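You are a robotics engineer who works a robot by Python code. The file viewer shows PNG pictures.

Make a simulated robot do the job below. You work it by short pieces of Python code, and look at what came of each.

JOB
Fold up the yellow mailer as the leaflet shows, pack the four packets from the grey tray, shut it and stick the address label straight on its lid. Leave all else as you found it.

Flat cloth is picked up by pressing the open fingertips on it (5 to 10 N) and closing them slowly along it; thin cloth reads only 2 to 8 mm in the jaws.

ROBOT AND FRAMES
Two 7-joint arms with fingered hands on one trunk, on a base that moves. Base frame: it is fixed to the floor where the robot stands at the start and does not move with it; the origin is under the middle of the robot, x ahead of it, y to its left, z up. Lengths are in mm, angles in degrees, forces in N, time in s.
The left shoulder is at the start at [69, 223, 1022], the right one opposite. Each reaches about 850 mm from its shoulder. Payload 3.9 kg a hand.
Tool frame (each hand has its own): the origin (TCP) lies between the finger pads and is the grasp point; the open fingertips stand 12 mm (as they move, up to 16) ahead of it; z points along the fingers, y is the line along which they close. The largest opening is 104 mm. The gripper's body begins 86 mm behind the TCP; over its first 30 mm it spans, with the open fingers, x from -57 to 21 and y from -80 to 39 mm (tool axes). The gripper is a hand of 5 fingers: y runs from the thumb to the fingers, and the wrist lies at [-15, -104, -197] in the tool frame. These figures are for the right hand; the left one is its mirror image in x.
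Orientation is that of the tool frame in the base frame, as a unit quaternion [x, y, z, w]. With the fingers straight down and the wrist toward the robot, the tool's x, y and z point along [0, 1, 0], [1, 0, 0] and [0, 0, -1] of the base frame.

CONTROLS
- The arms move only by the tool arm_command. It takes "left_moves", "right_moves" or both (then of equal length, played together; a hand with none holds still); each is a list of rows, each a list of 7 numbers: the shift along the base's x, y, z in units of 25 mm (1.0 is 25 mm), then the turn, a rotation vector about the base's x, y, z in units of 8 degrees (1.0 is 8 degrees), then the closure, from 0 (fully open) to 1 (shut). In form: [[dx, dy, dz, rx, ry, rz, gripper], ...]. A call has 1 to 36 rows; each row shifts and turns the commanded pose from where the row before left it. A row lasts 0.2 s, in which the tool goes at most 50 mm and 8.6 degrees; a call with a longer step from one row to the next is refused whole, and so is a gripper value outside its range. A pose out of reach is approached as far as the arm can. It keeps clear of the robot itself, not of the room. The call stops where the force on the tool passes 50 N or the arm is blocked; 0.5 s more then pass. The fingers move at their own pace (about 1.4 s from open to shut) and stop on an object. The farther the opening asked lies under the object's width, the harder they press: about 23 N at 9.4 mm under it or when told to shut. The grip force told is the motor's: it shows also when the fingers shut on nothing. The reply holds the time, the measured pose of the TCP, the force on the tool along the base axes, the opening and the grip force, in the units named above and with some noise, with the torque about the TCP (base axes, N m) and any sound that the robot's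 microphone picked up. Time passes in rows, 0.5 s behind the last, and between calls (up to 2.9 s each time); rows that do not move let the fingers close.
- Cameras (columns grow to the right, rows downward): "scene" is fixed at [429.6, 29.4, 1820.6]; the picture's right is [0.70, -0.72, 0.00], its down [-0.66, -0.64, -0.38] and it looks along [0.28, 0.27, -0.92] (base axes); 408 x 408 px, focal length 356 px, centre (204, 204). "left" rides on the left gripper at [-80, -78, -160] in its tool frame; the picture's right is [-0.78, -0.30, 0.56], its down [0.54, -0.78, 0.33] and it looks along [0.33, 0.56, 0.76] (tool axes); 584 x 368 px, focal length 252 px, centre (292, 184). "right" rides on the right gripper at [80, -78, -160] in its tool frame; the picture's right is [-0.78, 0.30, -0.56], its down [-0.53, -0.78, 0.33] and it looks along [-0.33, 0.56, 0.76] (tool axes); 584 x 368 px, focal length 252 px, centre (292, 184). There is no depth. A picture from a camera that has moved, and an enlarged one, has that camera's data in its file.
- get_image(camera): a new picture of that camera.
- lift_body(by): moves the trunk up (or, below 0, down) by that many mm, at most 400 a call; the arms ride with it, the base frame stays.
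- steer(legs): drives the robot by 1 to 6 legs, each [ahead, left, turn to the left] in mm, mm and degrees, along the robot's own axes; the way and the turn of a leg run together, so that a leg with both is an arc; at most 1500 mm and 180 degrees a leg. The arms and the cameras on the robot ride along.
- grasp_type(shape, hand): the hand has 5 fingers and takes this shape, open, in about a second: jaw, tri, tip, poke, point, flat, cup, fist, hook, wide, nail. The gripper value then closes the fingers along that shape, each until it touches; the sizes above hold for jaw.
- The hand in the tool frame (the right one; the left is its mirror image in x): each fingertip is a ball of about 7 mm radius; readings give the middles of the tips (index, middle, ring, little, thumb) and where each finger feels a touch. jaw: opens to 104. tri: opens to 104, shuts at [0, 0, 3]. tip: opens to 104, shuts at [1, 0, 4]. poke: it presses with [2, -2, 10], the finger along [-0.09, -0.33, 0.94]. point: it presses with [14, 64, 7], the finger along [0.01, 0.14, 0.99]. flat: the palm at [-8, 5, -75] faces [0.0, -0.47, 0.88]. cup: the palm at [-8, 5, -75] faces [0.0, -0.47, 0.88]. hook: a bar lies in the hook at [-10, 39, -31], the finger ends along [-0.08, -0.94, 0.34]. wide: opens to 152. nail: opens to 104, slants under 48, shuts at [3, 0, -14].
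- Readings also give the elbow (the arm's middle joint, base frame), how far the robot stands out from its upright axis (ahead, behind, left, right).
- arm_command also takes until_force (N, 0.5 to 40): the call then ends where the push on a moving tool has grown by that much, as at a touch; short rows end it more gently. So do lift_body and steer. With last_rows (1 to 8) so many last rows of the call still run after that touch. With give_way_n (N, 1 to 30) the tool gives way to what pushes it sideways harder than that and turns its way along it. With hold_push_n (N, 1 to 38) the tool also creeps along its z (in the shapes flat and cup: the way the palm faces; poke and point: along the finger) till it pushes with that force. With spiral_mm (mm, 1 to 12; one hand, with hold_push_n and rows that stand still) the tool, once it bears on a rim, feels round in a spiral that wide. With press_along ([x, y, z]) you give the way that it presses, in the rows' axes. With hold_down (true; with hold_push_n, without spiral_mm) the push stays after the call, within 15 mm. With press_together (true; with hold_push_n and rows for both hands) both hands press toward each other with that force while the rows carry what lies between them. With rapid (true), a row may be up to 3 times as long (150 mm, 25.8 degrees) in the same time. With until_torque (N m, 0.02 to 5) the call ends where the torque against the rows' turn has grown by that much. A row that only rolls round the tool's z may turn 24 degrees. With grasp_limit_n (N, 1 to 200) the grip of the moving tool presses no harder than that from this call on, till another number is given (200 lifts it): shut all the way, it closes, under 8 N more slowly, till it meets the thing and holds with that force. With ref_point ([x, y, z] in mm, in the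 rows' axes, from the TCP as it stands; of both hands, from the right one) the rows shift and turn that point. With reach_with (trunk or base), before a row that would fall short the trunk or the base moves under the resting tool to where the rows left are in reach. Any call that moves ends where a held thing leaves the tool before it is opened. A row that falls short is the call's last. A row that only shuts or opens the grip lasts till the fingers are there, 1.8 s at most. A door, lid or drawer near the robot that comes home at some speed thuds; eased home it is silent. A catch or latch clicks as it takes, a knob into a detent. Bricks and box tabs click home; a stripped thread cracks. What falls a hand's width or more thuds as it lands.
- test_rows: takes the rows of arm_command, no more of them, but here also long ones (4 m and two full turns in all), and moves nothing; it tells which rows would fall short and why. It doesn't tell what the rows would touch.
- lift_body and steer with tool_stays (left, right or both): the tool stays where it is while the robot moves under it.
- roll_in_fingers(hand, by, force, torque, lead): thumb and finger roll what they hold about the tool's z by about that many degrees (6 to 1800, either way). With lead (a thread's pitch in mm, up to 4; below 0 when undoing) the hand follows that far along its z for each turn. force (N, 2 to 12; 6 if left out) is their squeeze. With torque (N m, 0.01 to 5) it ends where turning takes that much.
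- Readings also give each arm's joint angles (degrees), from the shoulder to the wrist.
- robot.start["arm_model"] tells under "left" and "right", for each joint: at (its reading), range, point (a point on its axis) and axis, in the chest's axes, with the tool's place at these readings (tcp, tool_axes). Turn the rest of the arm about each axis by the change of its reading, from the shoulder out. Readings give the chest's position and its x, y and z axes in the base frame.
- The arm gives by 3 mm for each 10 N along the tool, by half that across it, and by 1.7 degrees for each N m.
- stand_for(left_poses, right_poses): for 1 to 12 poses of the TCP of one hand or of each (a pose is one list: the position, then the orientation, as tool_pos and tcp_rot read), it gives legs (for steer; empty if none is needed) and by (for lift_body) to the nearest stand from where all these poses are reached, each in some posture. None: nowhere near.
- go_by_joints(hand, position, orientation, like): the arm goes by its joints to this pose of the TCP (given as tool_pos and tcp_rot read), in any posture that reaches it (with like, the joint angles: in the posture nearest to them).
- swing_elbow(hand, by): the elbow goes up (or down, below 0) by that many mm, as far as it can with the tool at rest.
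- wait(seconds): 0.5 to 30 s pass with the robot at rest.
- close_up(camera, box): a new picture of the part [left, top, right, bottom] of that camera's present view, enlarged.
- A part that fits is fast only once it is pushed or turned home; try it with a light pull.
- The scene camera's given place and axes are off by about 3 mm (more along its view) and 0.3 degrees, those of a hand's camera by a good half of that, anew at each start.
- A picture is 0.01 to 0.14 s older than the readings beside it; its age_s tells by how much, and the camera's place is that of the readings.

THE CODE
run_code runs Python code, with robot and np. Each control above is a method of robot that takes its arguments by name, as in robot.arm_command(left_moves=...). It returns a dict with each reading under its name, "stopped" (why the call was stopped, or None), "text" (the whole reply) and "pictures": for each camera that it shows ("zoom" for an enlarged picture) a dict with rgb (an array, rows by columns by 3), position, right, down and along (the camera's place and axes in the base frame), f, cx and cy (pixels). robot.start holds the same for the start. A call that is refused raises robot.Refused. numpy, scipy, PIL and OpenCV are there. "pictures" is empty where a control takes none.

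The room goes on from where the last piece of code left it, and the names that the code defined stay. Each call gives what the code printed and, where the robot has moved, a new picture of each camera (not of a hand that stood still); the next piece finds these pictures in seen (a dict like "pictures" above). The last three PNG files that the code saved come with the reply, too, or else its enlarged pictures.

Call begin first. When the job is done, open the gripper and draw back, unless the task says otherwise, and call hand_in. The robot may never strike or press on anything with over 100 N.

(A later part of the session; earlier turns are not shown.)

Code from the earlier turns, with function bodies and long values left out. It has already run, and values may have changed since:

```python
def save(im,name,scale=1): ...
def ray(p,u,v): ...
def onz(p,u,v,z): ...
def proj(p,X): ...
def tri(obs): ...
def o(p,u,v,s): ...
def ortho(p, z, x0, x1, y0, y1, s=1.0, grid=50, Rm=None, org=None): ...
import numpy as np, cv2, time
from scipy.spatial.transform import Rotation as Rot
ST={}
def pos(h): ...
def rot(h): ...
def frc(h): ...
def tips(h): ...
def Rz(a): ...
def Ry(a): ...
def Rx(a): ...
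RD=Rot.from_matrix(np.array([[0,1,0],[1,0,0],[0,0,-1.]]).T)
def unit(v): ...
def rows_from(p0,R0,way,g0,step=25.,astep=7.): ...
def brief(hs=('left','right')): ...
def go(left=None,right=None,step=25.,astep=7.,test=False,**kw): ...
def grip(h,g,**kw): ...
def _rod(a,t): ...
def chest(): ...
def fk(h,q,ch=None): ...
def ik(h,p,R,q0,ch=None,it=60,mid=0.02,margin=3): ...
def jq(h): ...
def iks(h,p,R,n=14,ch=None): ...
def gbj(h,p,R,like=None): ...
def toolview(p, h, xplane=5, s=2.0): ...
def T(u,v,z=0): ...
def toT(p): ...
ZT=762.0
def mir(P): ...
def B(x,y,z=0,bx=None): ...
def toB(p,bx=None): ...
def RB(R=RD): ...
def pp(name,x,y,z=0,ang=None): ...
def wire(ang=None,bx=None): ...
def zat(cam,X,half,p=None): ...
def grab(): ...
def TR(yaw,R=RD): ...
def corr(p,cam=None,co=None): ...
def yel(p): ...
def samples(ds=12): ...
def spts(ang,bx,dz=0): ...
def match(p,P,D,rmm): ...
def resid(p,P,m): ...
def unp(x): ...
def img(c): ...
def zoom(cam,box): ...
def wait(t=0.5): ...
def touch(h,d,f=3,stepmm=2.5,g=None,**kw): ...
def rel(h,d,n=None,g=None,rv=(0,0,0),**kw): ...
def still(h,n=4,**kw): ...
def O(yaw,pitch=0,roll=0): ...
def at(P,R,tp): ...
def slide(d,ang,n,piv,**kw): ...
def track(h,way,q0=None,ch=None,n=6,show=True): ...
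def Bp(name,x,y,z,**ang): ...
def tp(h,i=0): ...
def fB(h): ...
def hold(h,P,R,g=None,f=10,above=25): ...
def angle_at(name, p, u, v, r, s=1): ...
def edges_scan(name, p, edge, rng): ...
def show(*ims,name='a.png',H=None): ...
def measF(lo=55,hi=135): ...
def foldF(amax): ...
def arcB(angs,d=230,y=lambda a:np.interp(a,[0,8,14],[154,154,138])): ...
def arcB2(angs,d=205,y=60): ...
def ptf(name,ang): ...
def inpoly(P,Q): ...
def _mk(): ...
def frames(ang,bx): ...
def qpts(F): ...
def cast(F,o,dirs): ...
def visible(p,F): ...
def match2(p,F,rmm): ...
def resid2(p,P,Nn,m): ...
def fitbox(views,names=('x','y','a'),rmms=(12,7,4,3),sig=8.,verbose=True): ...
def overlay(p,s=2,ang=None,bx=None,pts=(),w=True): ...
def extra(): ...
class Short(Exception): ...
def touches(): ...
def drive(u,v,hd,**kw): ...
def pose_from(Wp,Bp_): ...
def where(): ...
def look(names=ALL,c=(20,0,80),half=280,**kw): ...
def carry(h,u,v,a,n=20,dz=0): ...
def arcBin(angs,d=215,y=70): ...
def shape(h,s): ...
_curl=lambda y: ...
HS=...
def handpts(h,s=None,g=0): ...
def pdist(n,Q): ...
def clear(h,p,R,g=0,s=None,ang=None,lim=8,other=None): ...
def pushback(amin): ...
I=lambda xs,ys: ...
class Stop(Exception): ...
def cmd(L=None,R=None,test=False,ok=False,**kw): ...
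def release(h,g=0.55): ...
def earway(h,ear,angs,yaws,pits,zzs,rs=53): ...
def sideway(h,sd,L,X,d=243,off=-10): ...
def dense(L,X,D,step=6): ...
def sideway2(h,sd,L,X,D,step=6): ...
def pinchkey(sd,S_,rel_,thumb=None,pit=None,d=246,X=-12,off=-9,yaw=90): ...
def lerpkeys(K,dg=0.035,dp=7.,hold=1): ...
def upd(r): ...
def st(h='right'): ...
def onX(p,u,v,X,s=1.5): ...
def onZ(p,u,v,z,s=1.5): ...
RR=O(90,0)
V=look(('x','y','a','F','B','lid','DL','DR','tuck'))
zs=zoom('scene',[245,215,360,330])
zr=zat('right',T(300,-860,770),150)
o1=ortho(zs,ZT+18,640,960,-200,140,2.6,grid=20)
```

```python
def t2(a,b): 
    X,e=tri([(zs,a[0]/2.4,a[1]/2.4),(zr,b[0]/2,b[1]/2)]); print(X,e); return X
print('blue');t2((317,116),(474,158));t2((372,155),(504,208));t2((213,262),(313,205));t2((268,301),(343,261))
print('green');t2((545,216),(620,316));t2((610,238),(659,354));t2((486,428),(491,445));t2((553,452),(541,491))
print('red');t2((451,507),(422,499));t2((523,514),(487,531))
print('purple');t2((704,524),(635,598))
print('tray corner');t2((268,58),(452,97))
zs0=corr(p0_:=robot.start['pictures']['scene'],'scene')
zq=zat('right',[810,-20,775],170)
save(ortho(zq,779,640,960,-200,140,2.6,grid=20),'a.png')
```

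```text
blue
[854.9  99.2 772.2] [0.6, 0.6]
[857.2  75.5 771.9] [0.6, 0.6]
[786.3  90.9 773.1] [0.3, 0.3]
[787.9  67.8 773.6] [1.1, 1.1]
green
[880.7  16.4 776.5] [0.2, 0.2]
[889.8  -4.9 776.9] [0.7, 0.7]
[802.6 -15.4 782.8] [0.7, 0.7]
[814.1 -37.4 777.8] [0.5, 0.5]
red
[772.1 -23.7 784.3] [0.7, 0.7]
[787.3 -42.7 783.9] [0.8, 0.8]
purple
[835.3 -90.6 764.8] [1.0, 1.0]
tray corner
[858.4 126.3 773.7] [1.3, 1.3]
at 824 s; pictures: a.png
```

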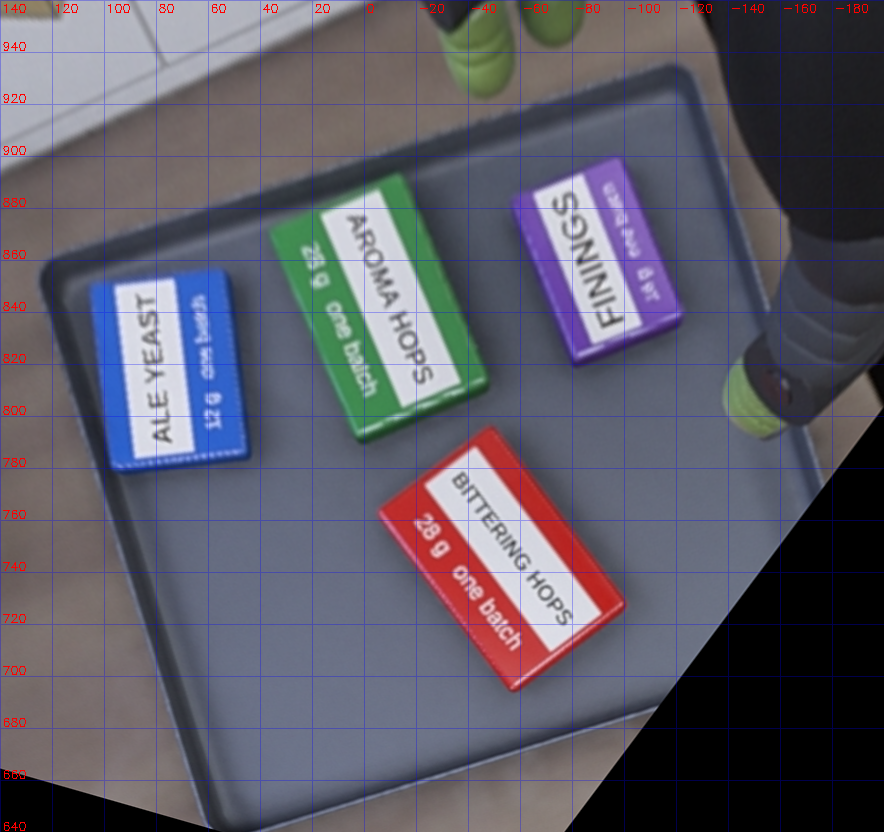

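```python
zl=zoom('left',[275,0,420,105])
def t3(a,c): 
    X,e=tri([(zs,a[0]/2.4,a[1]/2.4),(zl,c[0]/2,c[1]/2)]); print(X,e); return X
save(overlay(zl,2,w=False),'a.png')
go(right=[(T(140,-720,860),TR(-15)*Rot.identity(),0.3)])
zr2=zat('right',[810,-20,775],170); save(overlay(zr2,2,w=False),'b.png')
```

```text
at 827 s; pictures: scene, right, a.png, b.png
```

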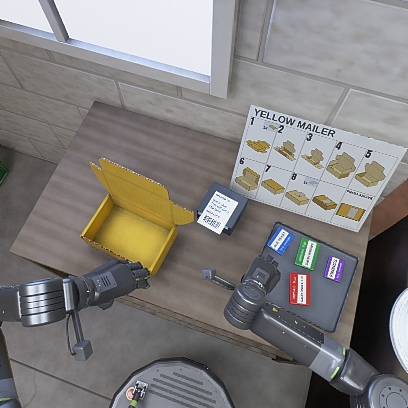

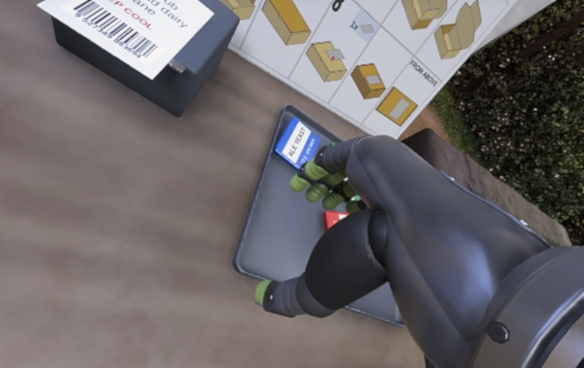

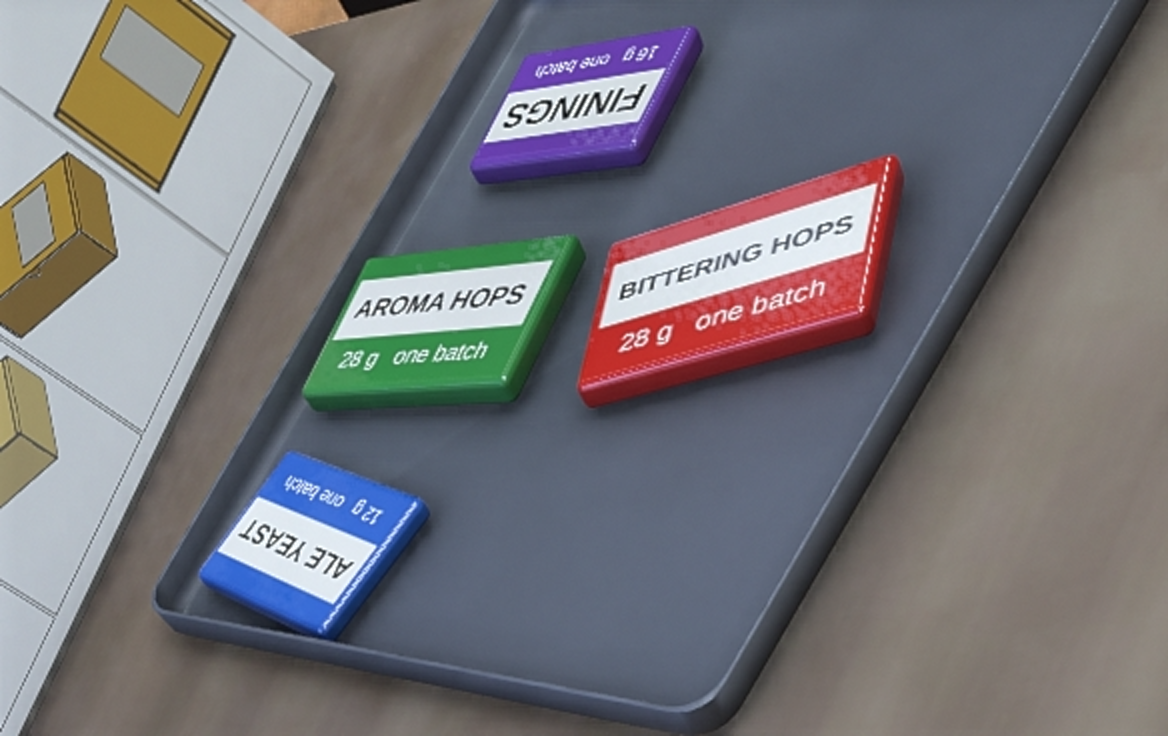

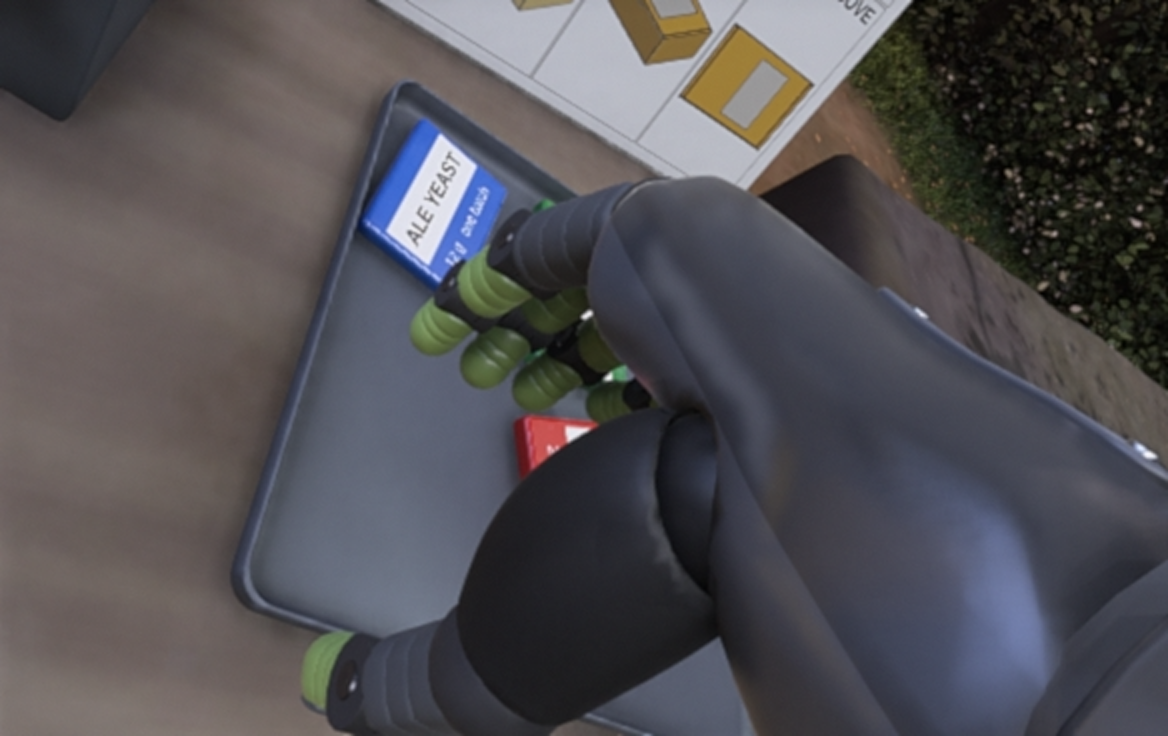

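```python
print('blue');t3((317,116),(217,549));t3((372,155),(256,497));t3((213,262),(334,606));t3((268,301),(377,546))
print('green');t3((545,216),(334,339));t3((610,238),(361,279));t3((486,428),(521,326));t3((553,452),(551,260))
print('red');t3((451,507),(598,329));t3((523,514),(616,263));t3((447,748),(864,253));t3((519,756),(879,183))
print('purple');t3((704,524),(637,121))
print('tray corner');t3((268,58),(157,600));t3((12,640),(712,706))
zs2=zoom('scene',[245,215,360,330])
save(ortho(zs2,775,640,960,-200,140,2.8,grid=20),'a.png')
```

```text
blue
[855.4  98.5 771.8] [0.5, 0.5]
[858.   75.5 771.5] [0.2, 0.2]
[787.5  90.8 770.6] [0.3, 0.3]
[789.6  67.5 771.9] [0.2, 0.2]
green
[882.5  16.  772.6] [0.2, 0.2]
[891.3  -5.8 774.3] [0.4, 0.4]
[807.1 -15.7 772.7] [0.3, 0.3]
[815.8 -37.8 774.4] [0.2, 0.2]
red
[776.5 -24.3 773.3] [0.0, 0.0]
[791.2 -44.3 773.7] [0.7, 0.7]
[711.7 -73.9 772.5] [0.4, 0.4]
[725.7 -93.1 773.6] [0.9, 0.9]
purple
[832.9 -90.7 771.9] [0.1, 0.1]
tray corner
[859.5 125.5 774.2] [0.4, 0.4]
[637.7  54.6 770.8] [0.4, 0.4]
at 827 s; pictures: a.png
```

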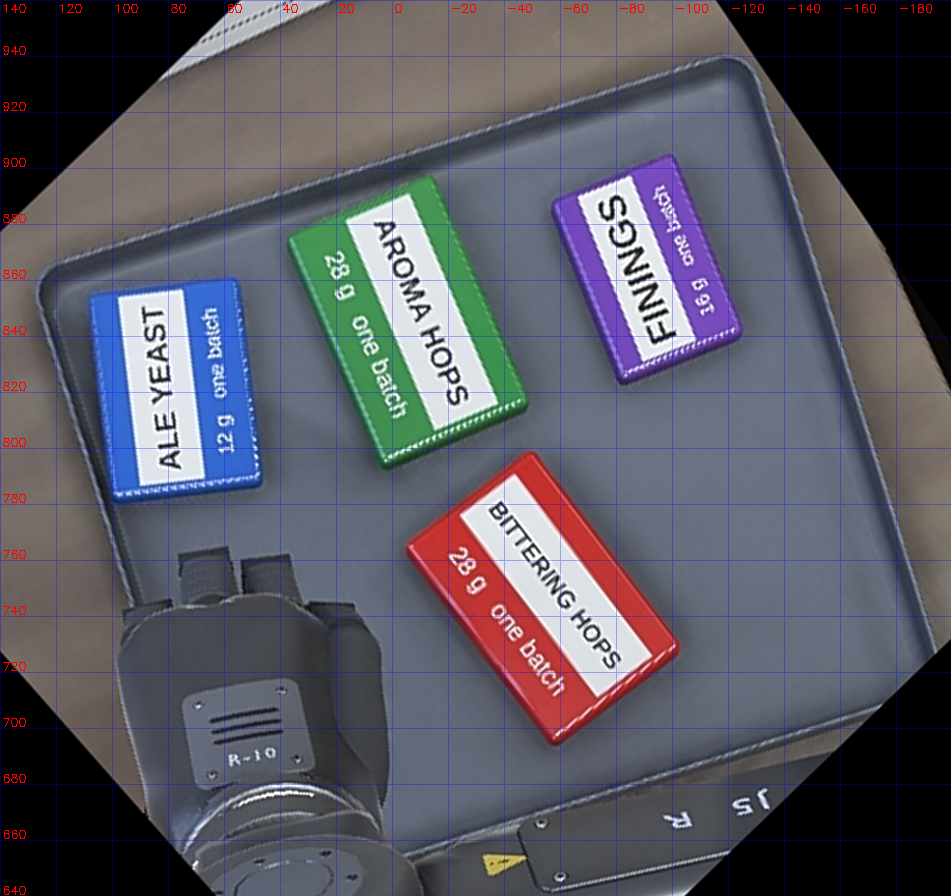

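```python
PKT={'red':(747.7,-54,36.7,56.4),'green':(845.7,-5,22.7,57),'purple':(865,-90.5,21,47),'blue':(822,78,6.6,53)}
go(left=[(T(-60,-330,1020),TR(-40),0.3)],right=[(T(120,-850,950),TR(50),0.3)])
drive(-350,-640,0)
shape('right','tri'); print(ST['right_fingertips'])
HS['tri0']=HS['jaw0'];HS['tri1']=HS['jaw1']
def gfor(w): return float(np.clip(1-w/104,0,1))
def above(n,dz=60,m=14):
    x,y,a,w=PKT[n]; R=Rz(a+90)*RD
    go(right=[([x,y,774+dz+40],R,gfor(w+m)),([x,y,774+dz],R,gfor(w+m)),(None,None,None,2)]); brief(['right']); print(tips('right'))
above('red',25)
z=zat('right',[747,-54,773],90); save(overlay(z,1.5,w=False,pts=list(tips('right'))),'a.png')
```

```text
robot at [-351.2 -643.1] 0.0
[[8.6, 60.0, 3.3], [-8.5, 59.3, 4.4], [-24.6, -6.9, -54.2], [-37.7, -7.7, -60.4], [0.3, -60.0, 0.7]]
right p [747.7 -53.1 799. ] F [-0.7 -0.5 -0.1] T [-0.03, 0.02, 0.01] w 69.4 gf 0.1 J [ 77  43 -79  68 116 -76 -83]
[[715.9 -24.2 794.9]
 [729.6 -14.5 795.5]
 [771.5 -43.3 854.2]
 [782.6 -37.1 859.5]
 [773.8 -87.2 796.1]]
at 835 s; pictures: scene, right, left, a.png
```

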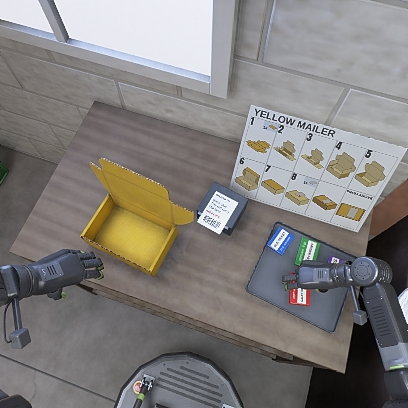

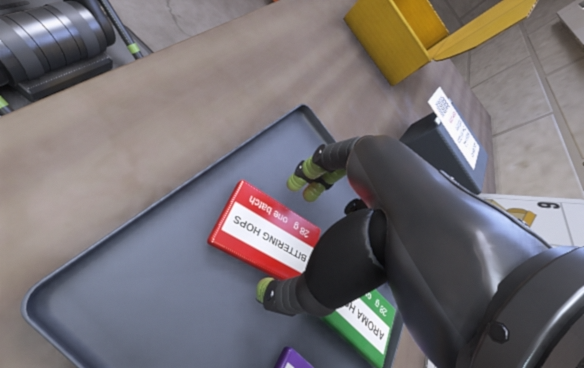

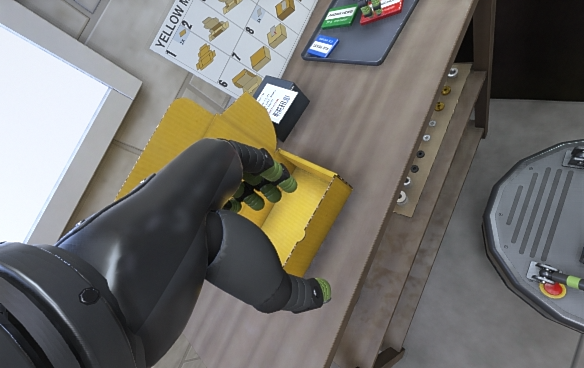

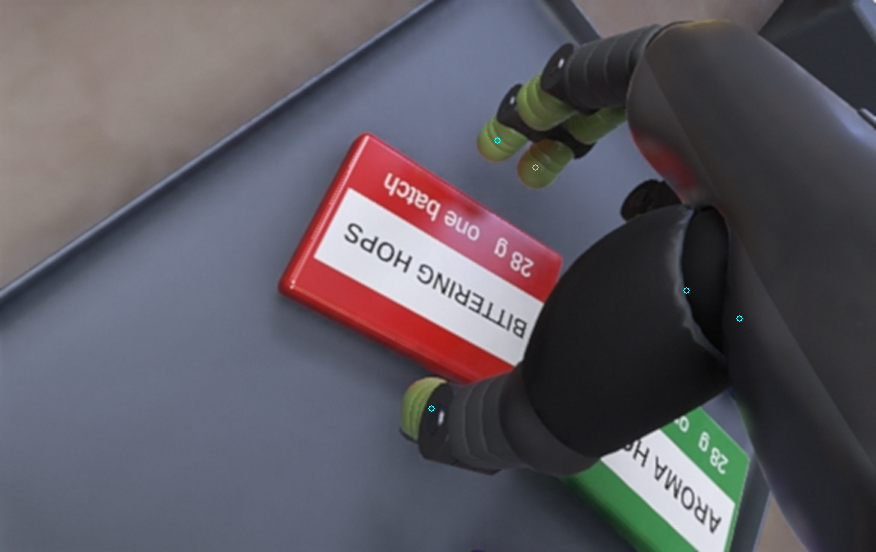

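```python
def pick(f=10,up=0.3):
    r=touch('right',[0,0,-32],2,stepmm=2); print('touch',pos('right'),frc('right')); touches()
    rel('right',[0,0,up],n=1)
    grip('right',1,grasp_limit_n=f); still('right',3); brief(['right']); touches()
    rel('right',[0,0,32],n=5); still('right',2); brief(['right']); touches()
pick()
```

```text
touch [746.5 -52.6 775.9] [-0.2 -0.4  0.4]
['right_touch: [-, [-11.4, 42.1, 12.8], -, -, -]']
right p [746.4 -52.7 776.2] F [-0.6 -0.3  0.4] T [-0.01, 0.0, 0.0] w 52.6 gf 9.9 J [ 75  42 -81  66 116 -74 -86]
['right_touch: [[8.9, 28.6, 4.0], [-8.7, 28.8, 3.7], -, -, [0.0, -28.6, 3.4]]']
right p [746.2 -54.1 809.8] F [ 0.2 -0.4 -0.2] T [0.01, 0.01, 0.02] w 52.6 gf 10.9 J [ 78  43 -79  69 116 -77 -82]
['right_touch: [[9.2, 28.9, 4.4], [-8.7, 28.8, 4.2], -, -, [-0.3, -29.6, 2.7]]']
at 842 s; pictures: scene, right
```

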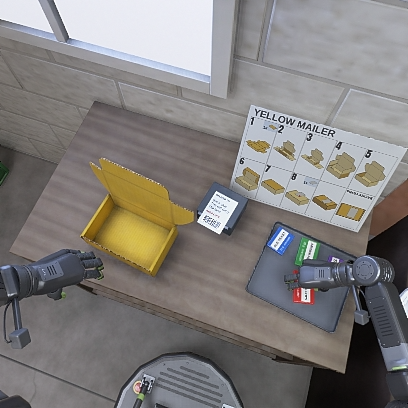

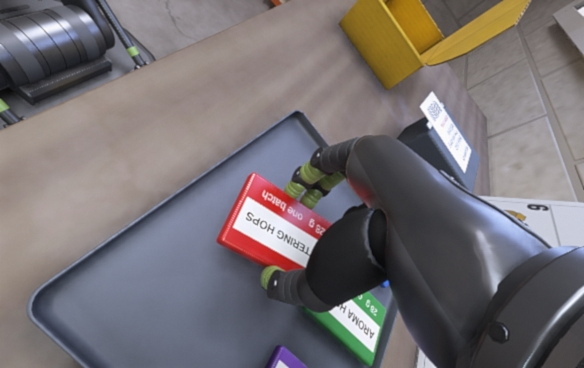

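```python
def place(X,y,zb,w,yaw=88):
    R=O(yaw,0)
    go(right=[(pos('right')*[1,1,0]+[0,0,880],None,1),(T(110,-640,905),TR(80),1),(B(X-15,y-10,135),R,1)],step=22)
    print('clear',clear('right',B(X,y,zb+14),R,gfor(w+12),lim=6))
    go(right=[(B(X,y,zb+45),R,1),(B(X,y,zb+22),R,1)],step=12)
    r=touch('right',[0,0,-14],2,stepmm=1.5); print('down',toB(pos('right')),r['stopped'] is not None)
    release('right',gfor(w+12))
    rel('right',[0,0,25],n=4,ok=True)
    go(right=[(B(X-15,y-10,135),R,None),(T(110,-640,915),TR(80),None)],step=22)
go(left=[(T(-60,-180,1020),TR(-30),0.3)])
place(5,42,1,56)
V=[zat('scene',B(0,0,40),160),img('left'),img('right')]; fitbox(V,('x','y','a'),rmms=(6,4)); show(overlay(V[0],1.5,w=False))
```

```text
Traceback (most recent call last):
  File "code96", line 11, in <module>
    place(5,42,1,56)
    ~~~~~^^^^^^^^^^^
  File "code96", line 3, in place
    go(right=[(pos('right')*[1,1,0]+[0,0,880],None,1),(T(110,-640,905),TR(80),1),(B(X-15,y-10,135),R,1)],step=22)
    ~~^^^^^^^^^^^^^^^^^^^^^^^^^^^^^^^^^^^^^^^^^^^^^^^^^^^^^^^^^^^^^^^^^^^^^^^^^^^^^^^^^^^^^^^^^^^^^^^^^^^^^^^^^^^
Short: right hand would fall short: row 29, 30, 31 (row 29: joint 2 at its end (1 is at the shoulder); short by 6.0 mm and 0.0 degrees; no clear posture reaches the last pose from here; it does with the base 71.0 mm ahead and 71.0 to the left; it does with the tool turned by [26.0, -15.0, 0.0] degrees about the base axes; with reach_with the robot looks for a place from which the rows are in reach)
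right fingertips at the last pose, as now bent (base frame): [[478.0, 469.0, 892.0], [495.0, 474.0, 892.0], [521.0, 442.0, 961.0], [533.0, 443.0, 966.0], [505.0, 406.0, 893.0]]
at 845 s; pictures: scene, left
```

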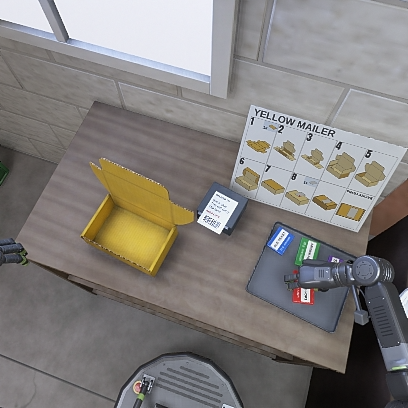

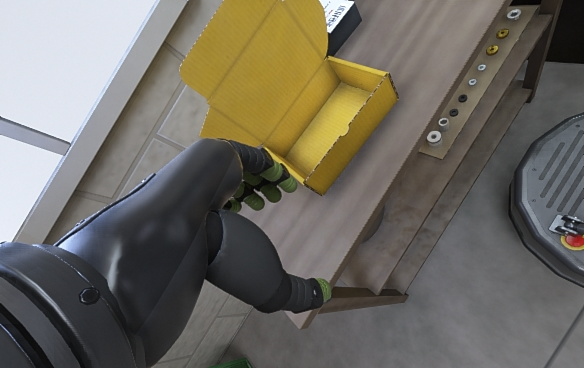

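```python
def place(X,y,zb,w,yaw=88):
    R=O(yaw,0)
    go(right=[(pos('right')*[1,1,0]+[0,0,880],None,1),(T(120,-820,905),TR(80),1)],step=22)
    drive(-360,-400,0)
    go(right=[(B(X-15,y-10,135),R,1)],step=22)
    print('clear',clear('right',B(X,y,zb+14),R,gfor(w+12),lim=6))
    go(right=[(B(X,y,zb+45),R,1),(B(X,y,zb+22),R,1)],step=12)
    r=touch('right',[0,0,-14],2,stepmm=1.5); print('down',toB(pos('right')),r['stopped'] is not None)
    release('right',gfor(w+12))
    rel('right',[0,0,25],n=4,ok=True)
    go(right=[(B(X-15,y-10,135),R,None),(T(110,-600,925),TR(70),None)],step=22)
place(5,42,1,56)
V=[zat('scene',B(0,0,40),160),img('left'),img('right')]; fitbox(V,('x','y','a'),rmms=(6,4)); show(overlay(V[0],1.5,w=False))
```

```text
robot at [-360.5 -396.5] 0.5
clear EBL/middle1:1 EBL/middle2:1 base/middle3:2 base/index3:3 base/thumb3:4 IL/middle1:5
down [ 3.9 42.7 12.7] True
fit x=513.0(0.2) y=414.6(0.2) a=17.3(0.1) [('scene', 182, 0.8), ('left', 114, 1.5), ('right', 181, 1.7)]
at 868 s; pictures: scene, right, left, a.png
```

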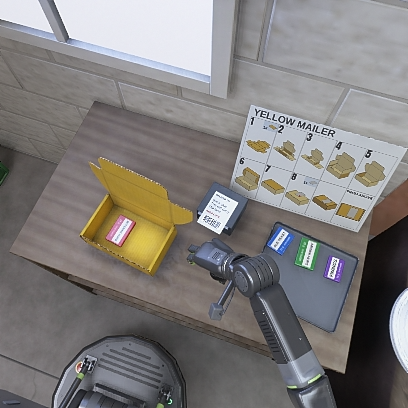

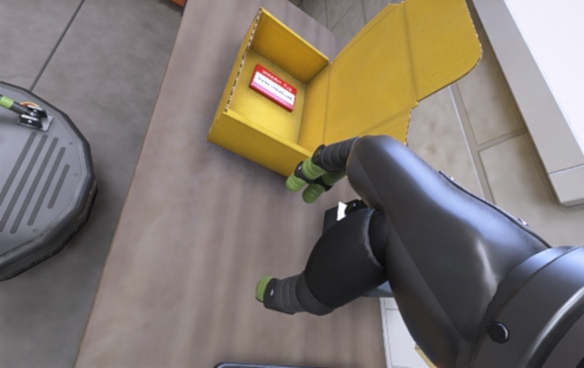

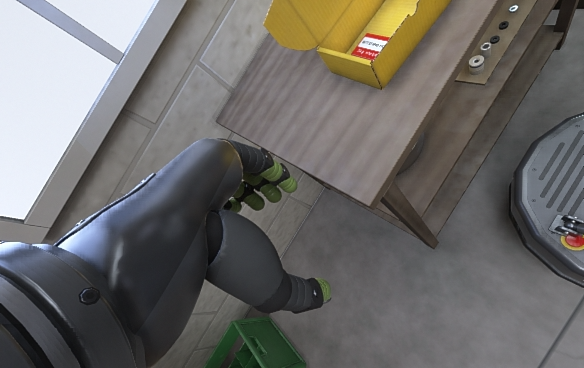

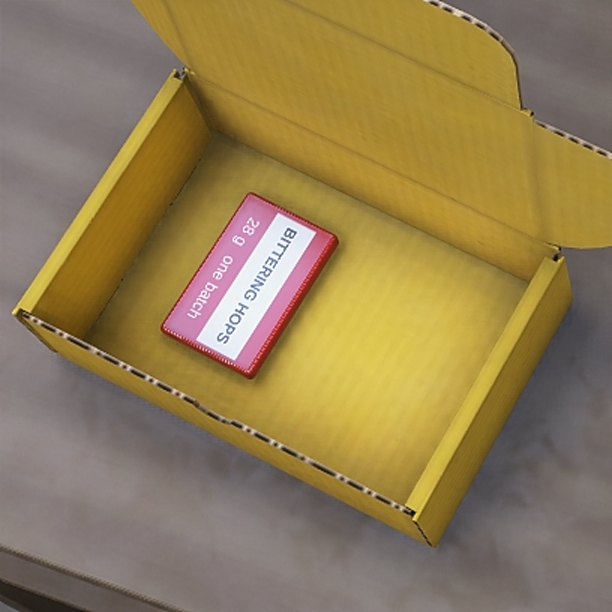

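```python
drive(-345,-690,0)
above('green',22,m=12)
z=zat('right',[845,-5,773],90); save(overlay(z,1.5,w=False,pts=[p_*[1,1,0]+[0,0,772] for p_ in tips('right')[[0,1,4]]]),'a.png')
```

```text
robot at [-345.1 -688.1] 0.2
right p [846.8  -6.1 796.6] F [ 0.3 -0.2  0.4] T [0.03, 0.0, -0.01] w 69.1 gf 0.1 J [ 80  18 -74  28 111 -77 -85]
[[822.9  27.9 793.2]
 [838.8  35.3 793.2]
 [872.9  -3.7 851.6]
 [883.6   0.3 858.9]
 [862.9 -44.6 793.8]]
at 873 s; pictures: scene, right, left, a.png
```

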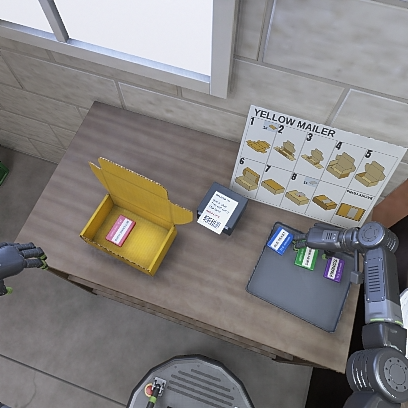

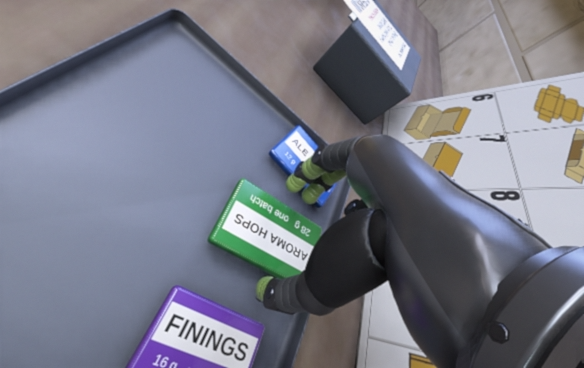

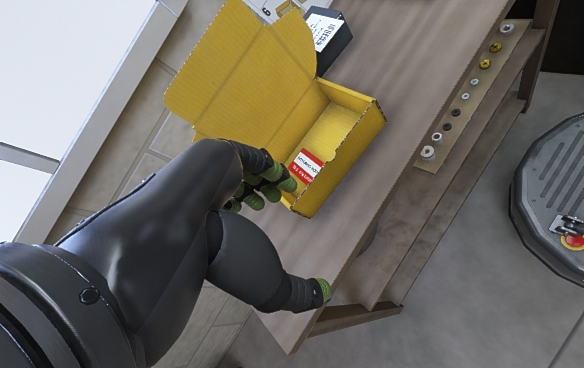

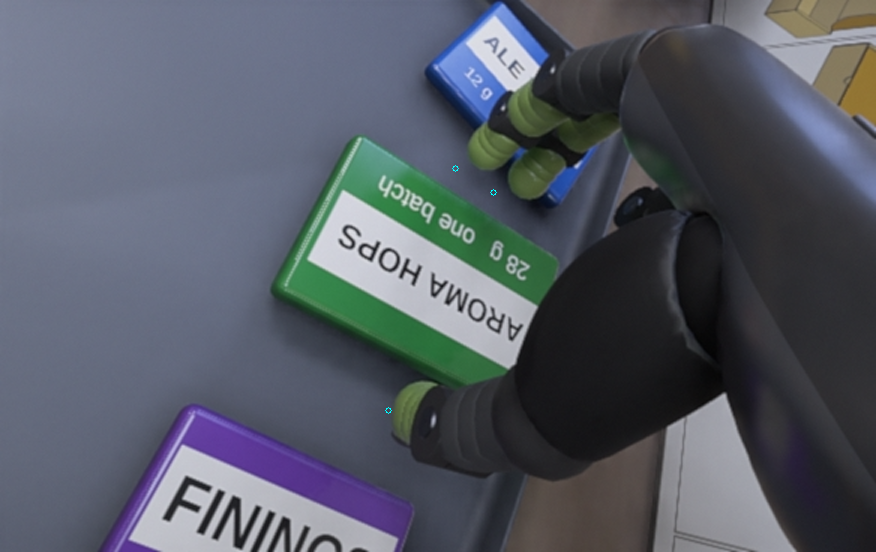

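```python
rel('right',[-2,1,0])
pick()
assert 48<ST['right_gripper_width']<58
place(5,-40,1,57)
V=[zat('scene',B(0,0,40),160),img('left'),img('right')]; fitbox(V,('x','y','a'),rmms=(6,4)); show(overlay(V[0],1.5,w=False))
```

```text
touch [843.9  -4.6 776.1] [-0.8  0.9  1.5]
['right_touch: [-, [-13.0, 41.6, 12.0], -, -, -]']
right p [844.1  -4.8 776. ] F [ 0.1 -0.1 -0.2] T [0.03, -0.02, 0.03] w 52.2 gf 9.8 J [ 79  17 -73  25 110 -76 -88]
['right_touch: [[9.5, 27.3, 4.0], [-9.0, 28.7, 4.1], -, -, [0.2, -29.2, 3.0]]']
right p [844.   -4.9 808.7] F [ 0.1 -0.2 -1.2] T [0.02, 0.01, 0.03] w 52.6 gf 9.6 J [ 80  20 -73  31 109 -78 -83]
['right_touch: [[8.5, 28.6, 3.6], [-8.9, 29.2, 4.5], -, -, [-0.3, -29.8, 2.7]]']
robot at [-361.7 -400.9] 0.5
clear base/middle3:2 base/index3:3 base/thumb3:4 table/middle3:6
down [  2.9 -37.6  11.9] True
fit x=513.5(0.2) y=415.2(0.2) a=17.2(0.1) [('scene', 179, 0.7), ('left', 114, 0.9), ('right', 186, 1.0)]
at 901 s; pictures: scene, right, left, a.png
```

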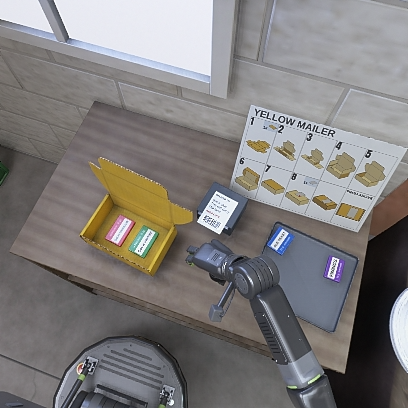

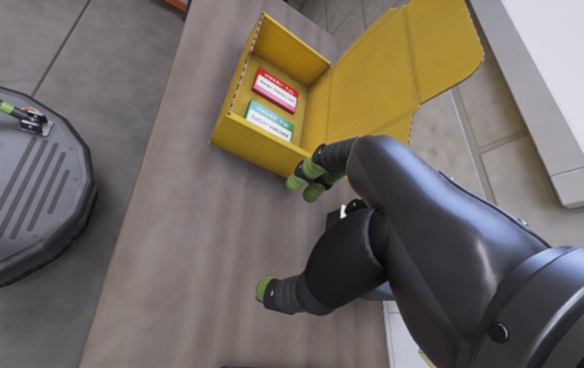

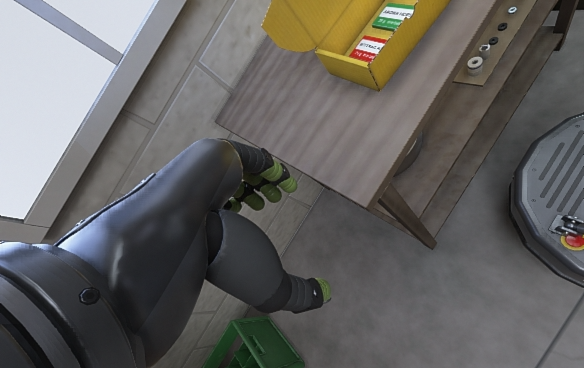

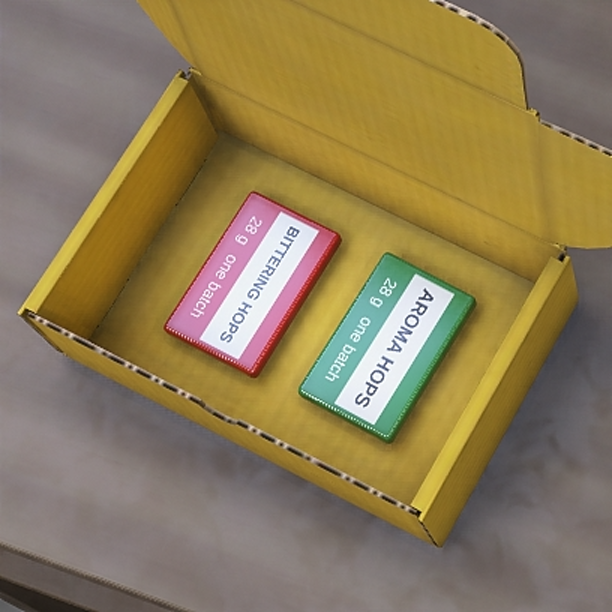

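```python
pr0=corr(robot.start['pictures']['right'],'right'); ps0=corr(robot.start['pictures']['scene'],'scene')
X,e=tri([(pr0,375,62),(zr2,845/2,155/2)]); print('counter corner',X,toT(X),e)
go(right=[(T(100,-620,1010),TR(10),None)])
drive(-350,-720,0)
pa=img('right'); save(overlay(pa,1.5,w=False),'a.png'); save(overlay(pr0,1.5,w=False),'b.png')
```

```text
counter corner [1223.6 -180.2  756. ] [  553.6 -1181.4   756. ] [3.0, 3.0]
robot at [-348.3 -718.4] 0.7
at 906 s; pictures: scene, right, left, a.png, b.png
```

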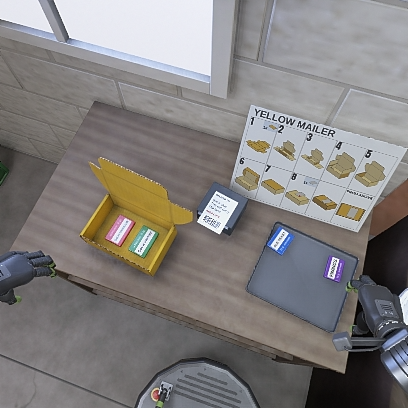

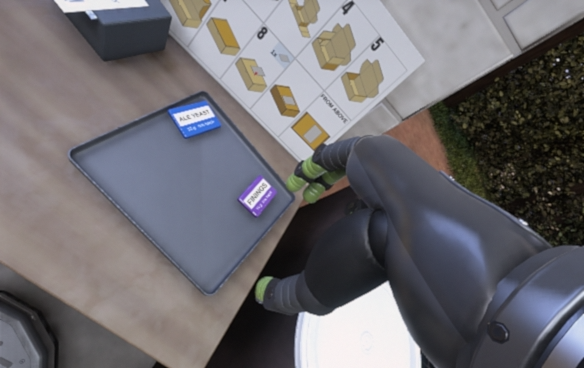

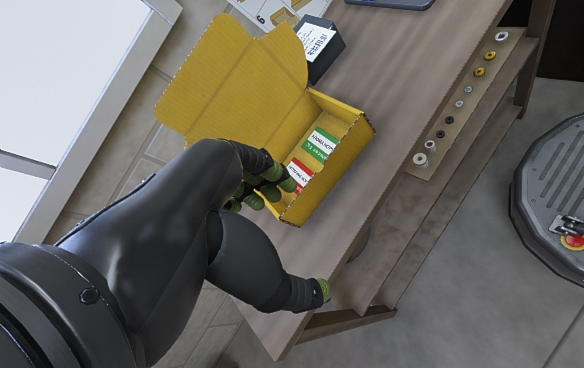

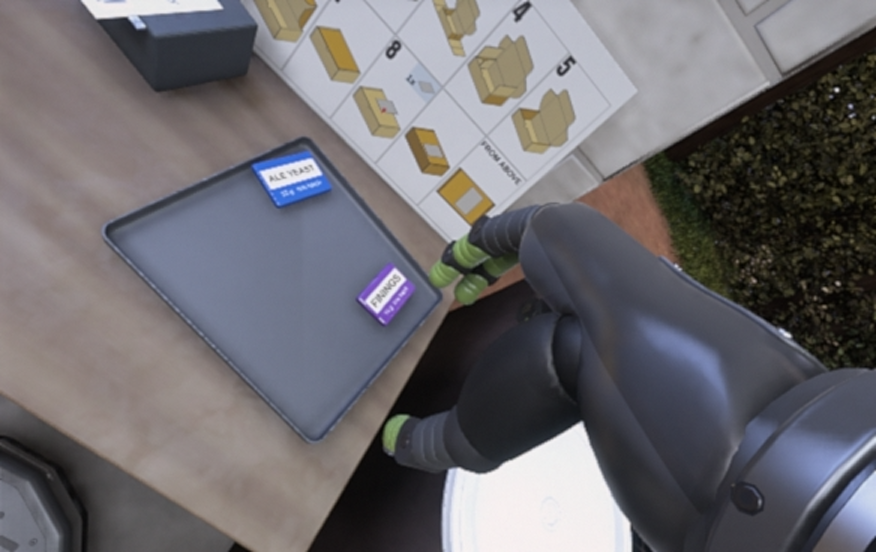

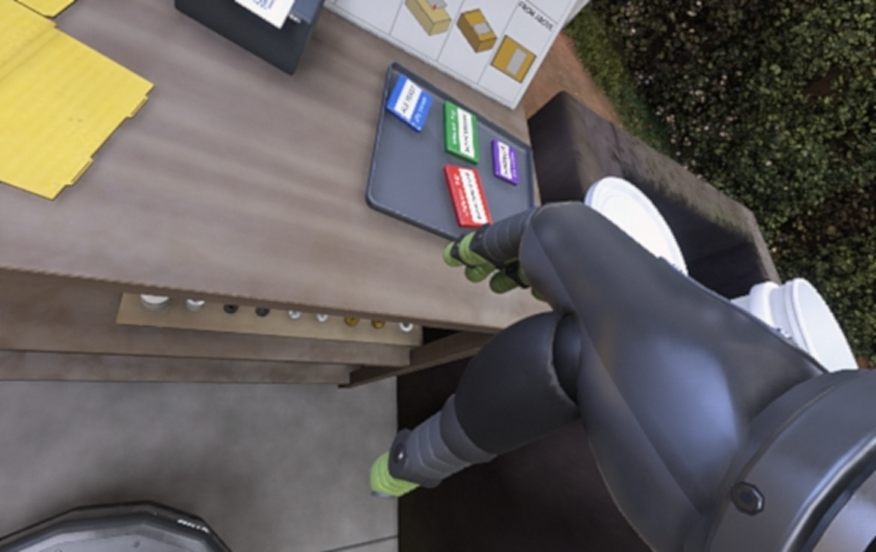

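```python
X,e=tri([(pa,551/1.5,513/1.5),(pr0,634/1.5,238/1.5)]); print(X,toT(X),e)
for z in(X[2],): print(toT(onz(pa,443/1.5,513/1.5,z)),toT(onz(ps0,389,325,z)))
x,y,a,w=PKT['purple']; R=Rz(a+90)*RD
q,e,_=ik('right',np.array([x,y,776.]),R,[79,17,-73,25,110,-76,-88]); print(q,e,toT(fk('right',q)[2]))
```

```text
[ 925.7 -411.6  787.1] [  185.5 -1263.9   787.1] [13.3, 13.3]
[  101.8 -1126.3   787.1] [  156.  -1115.5   787.1]
[ 69.3  23.1 -44.1  34.7  85.3 -84.3 -85. ] 1.1295832889192912e-11 [[ -312.8  -873.6  1115.4]
 [ -311.9  -943.1  1115.2]
 [ -229.9  -980.5  1075.9]
 [  -27.7 -1054.7   994.7]
 [   69.4 -1064.2   978.8]
 [  274.6 -1052.8   973.2]
 [  277.1 -1019.8   929.4]]
at 906 s; pictures: none, as the robot has not moved
```

```python
above('purple',22,m=12)
z=zat('right',[865,-90,773],90); save(overlay(z,1.2,w=False,pts=[p_*[1,1,0]+[0,0,772] for p_ in tips('right')[[0,1,4]]]),'b.png')
pick()
assert 38<ST['right_gripper_width']<50
place(5,-38,11.5,47)
V=[zat('scene',B(0,0,40),160),img('left'),img('right')]; fitbox(V,('x','y','a'),rmms=(6,4)); show(overlay(V[0],1.5,w=False))
```

```text
right p [868.1 -90.4 796.1] F [-0.1 -0.6  0.8] T [-0.01, -0.01, 0.01] w 59.2 gf 0.0 J [ 77  28 -68  37 107 -79 -84]
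[[ 846.8  -59.9  791.8]
 [ 863.4  -52.6  791.8]
 [ 894.2  -87.5  851.7]
 [ 904.7  -85.   856.5]
 [ 881.1 -124.9  792.7]]
touch [866.9 -90.7 775.8] [0.7 0.7 1.2]
['right_touch: [-, [-12.3, 36.8, 11.5], -, -, -]']
right p [865.9 -92.1 777. ] F [-0.4 -0.3  0.7] T [0.01, 0.01, 0.01] w 42.4 gf 10.3 J [ 75  27 -67  35 106 -78 -86]
['right_touch: [[8.8, 23.2, 5.6], [-9.3, 22.1, 3.3], -, -, [-0.5, -25.5, 3.2]]']
right p [866.5 -89.5 809. ] F [-0.3  0.2 -1.1] T [0.01, -0.02, -0.03] w 41.9 gf 10.5 J [ 77  29 -67  40 106 -79 -82]
['right_touch: [[8.8, 23.3, 4.2], [-9.4, 22.0, 3.9], -, -, [-1.3, -24.1, 2.9]]']
robot at [-365.8 -402.8] 1.0
clear 
down [  6.  -34.8  23.1] True
fit x=513.2(0.2) y=414.7(0.2) a=17.2(0.1) [('scene', 180, 0.6), ('left', 112, 0.9), ('right', 182, 1.1)]
at 938 s; pictures: scene, right, left, b.png, a.png
```

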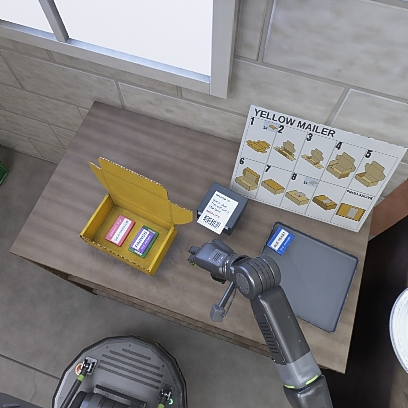

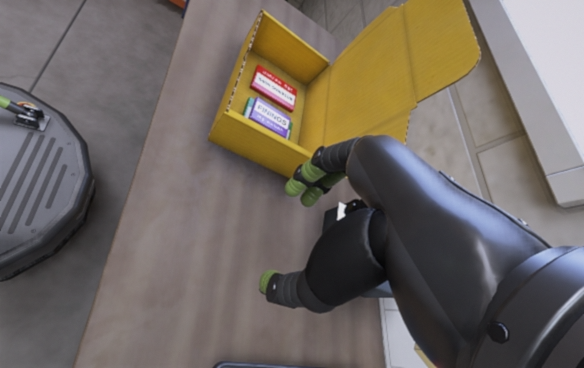

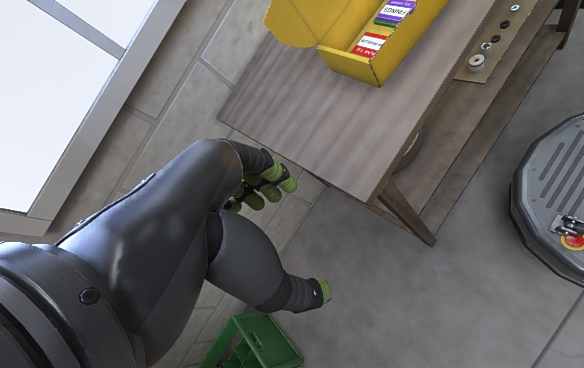

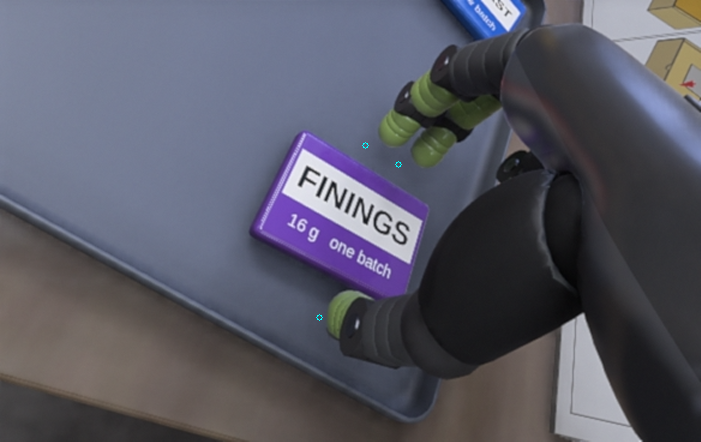

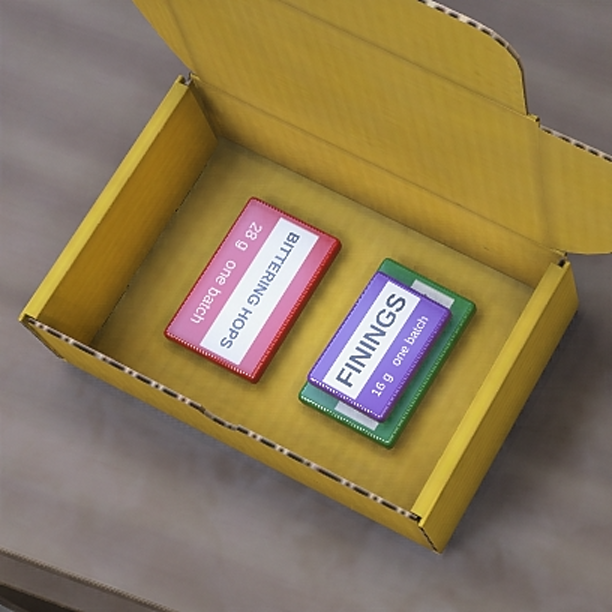

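```python
shape('right','point')
drive(-348,-650,0)
t=tp('right',0); R=Rz(70)*Ry(-22)*RD
go(right=[(at([822,76,850],R,t),R,0),(at([822,76,792],R,t),R,0)],step=20)
touch('right',[0,0,-20],2,stepmm=2); print(tips('right')[0],frc('right')); touches()
rel('right',[-25,-45,0],n=10,hold_push_n=2.5,press_along=[0,0,-1]); brief(['right'])
rel('right',[0,0,60])
go(right=[(T(120,-620,930),TR(40),0)])
shape('right','tri')
zs2=zoom('scene',[245,215,360,330]); save(ortho(zs2,772,640,960,-200,140,2.8,grid=20),'a.png')
```

```text
robot at [-343.8 -647.8] 1.4
[820.5  74.2 778.9] [0.4 0.3 1.5]
['right_touch: [[14.2, 60.7, 5.1], -, -, -, -]']
right p [789.2 -30.2 754.7] F [0.8 0.5 2.9] T [0.18, -0.03, 0.01] w 95.8 gf 0.0 J [ 45  54 -57  87  97 -25 -40]
at 956 s; pictures: scene, right, left, a.png
```

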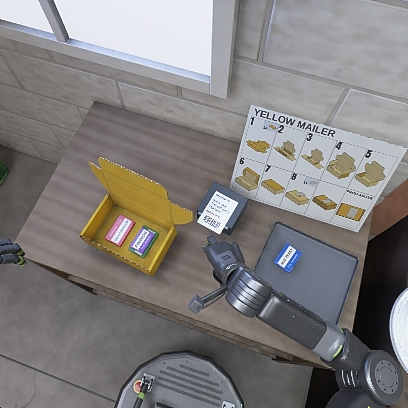

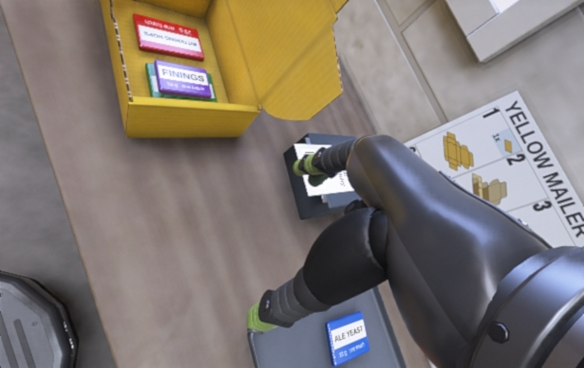

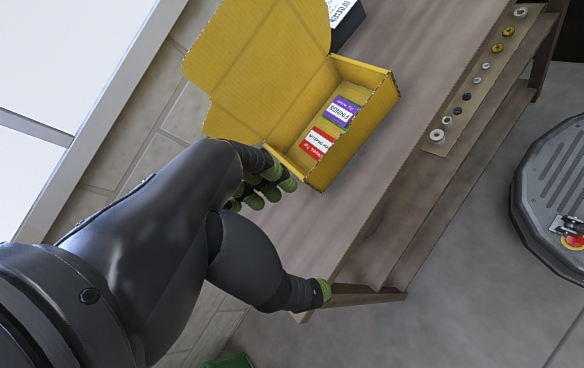

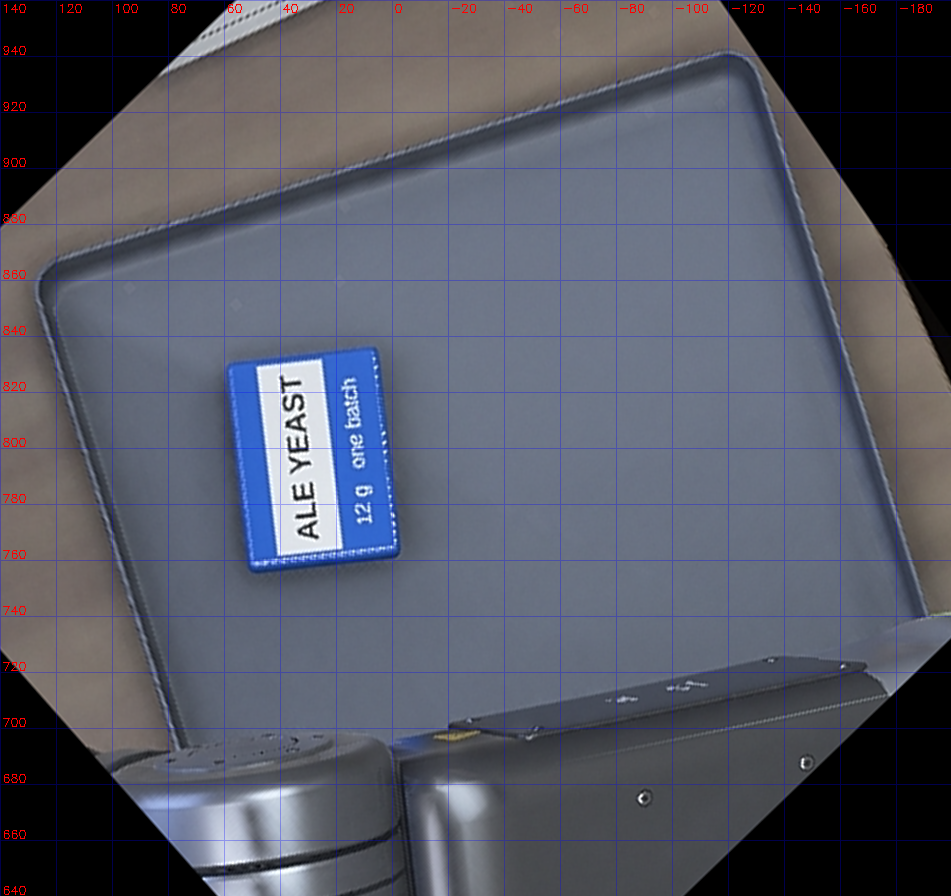

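```python
PKT['blue']=(797,28,6.3,54)
above('blue',22,m=12)
pick(up=0.0)
assert 45<ST['right_gripper_width']<56
place(5,40,11.5,54)
V=[zat('scene',B(0,0,40),160),img('left'),img('right')]; fitbox(V,('x','y','a'),rmms=(6,4)); show(overlay(V[0],1.5,w=False))
```

```text
right p [796.9  26.4 797.9] F [-0.5  0.   0.2] T [0.04, -0.03, -0.03] w 66.1 gf 0.1 J [ 67  34 -59  65  91 -67 -51]
[[783.7  65.6 794.5]
 [800.8  69.1 793.3]
 [821.5  21.8 853.1]
 [834.5  22.8 859.7]
 [801.3 -14.2 794.7]]
touch [796.3  28.3 776.9] [-0.5 -0.4  1.1]
['right_touch: [-, [-13.2, 40.9, 11.5], -, -, -]']
right p [796.4  28.4 776.8] F [ 0.6  0.1 -1.5] T [0.03, -0.01, 0.01] w 49.6 gf 10.1 J [ 65  33 -59  62  91 -65 -53]
['right_touch: [[8.7, 25.8, 4.0], [-7.7, 25.8, 4.9], -, -, [0.4, -28.9, 2.5]]']
right p [797.   25.6 805.7] F [-0.2 -1.3 -0.6] T [0.0, 0.0, -0.01] w 49.6 gf 9.8 J [ 67  34 -58  65  91 -68 -50]
['right_touch: [[9.8, 26.1, 3.4], [-7.4, 25.9, 4.2], -, -, [0.6, -29.0, 3.4]]']
robot at [-360.2 -394.6] 0.4
clear EBL/middle1:4 EBL/middle2:4
down [ 5.7 37.4 23.3] True
fit x=513.4(0.2) y=415.0(0.2) a=17.2(0.1) [('scene', 181, 0.6), ('left', 113, 0.7), ('right', 181, 1.1)]
at 988 s; pictures: scene, right, left, a.png
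```

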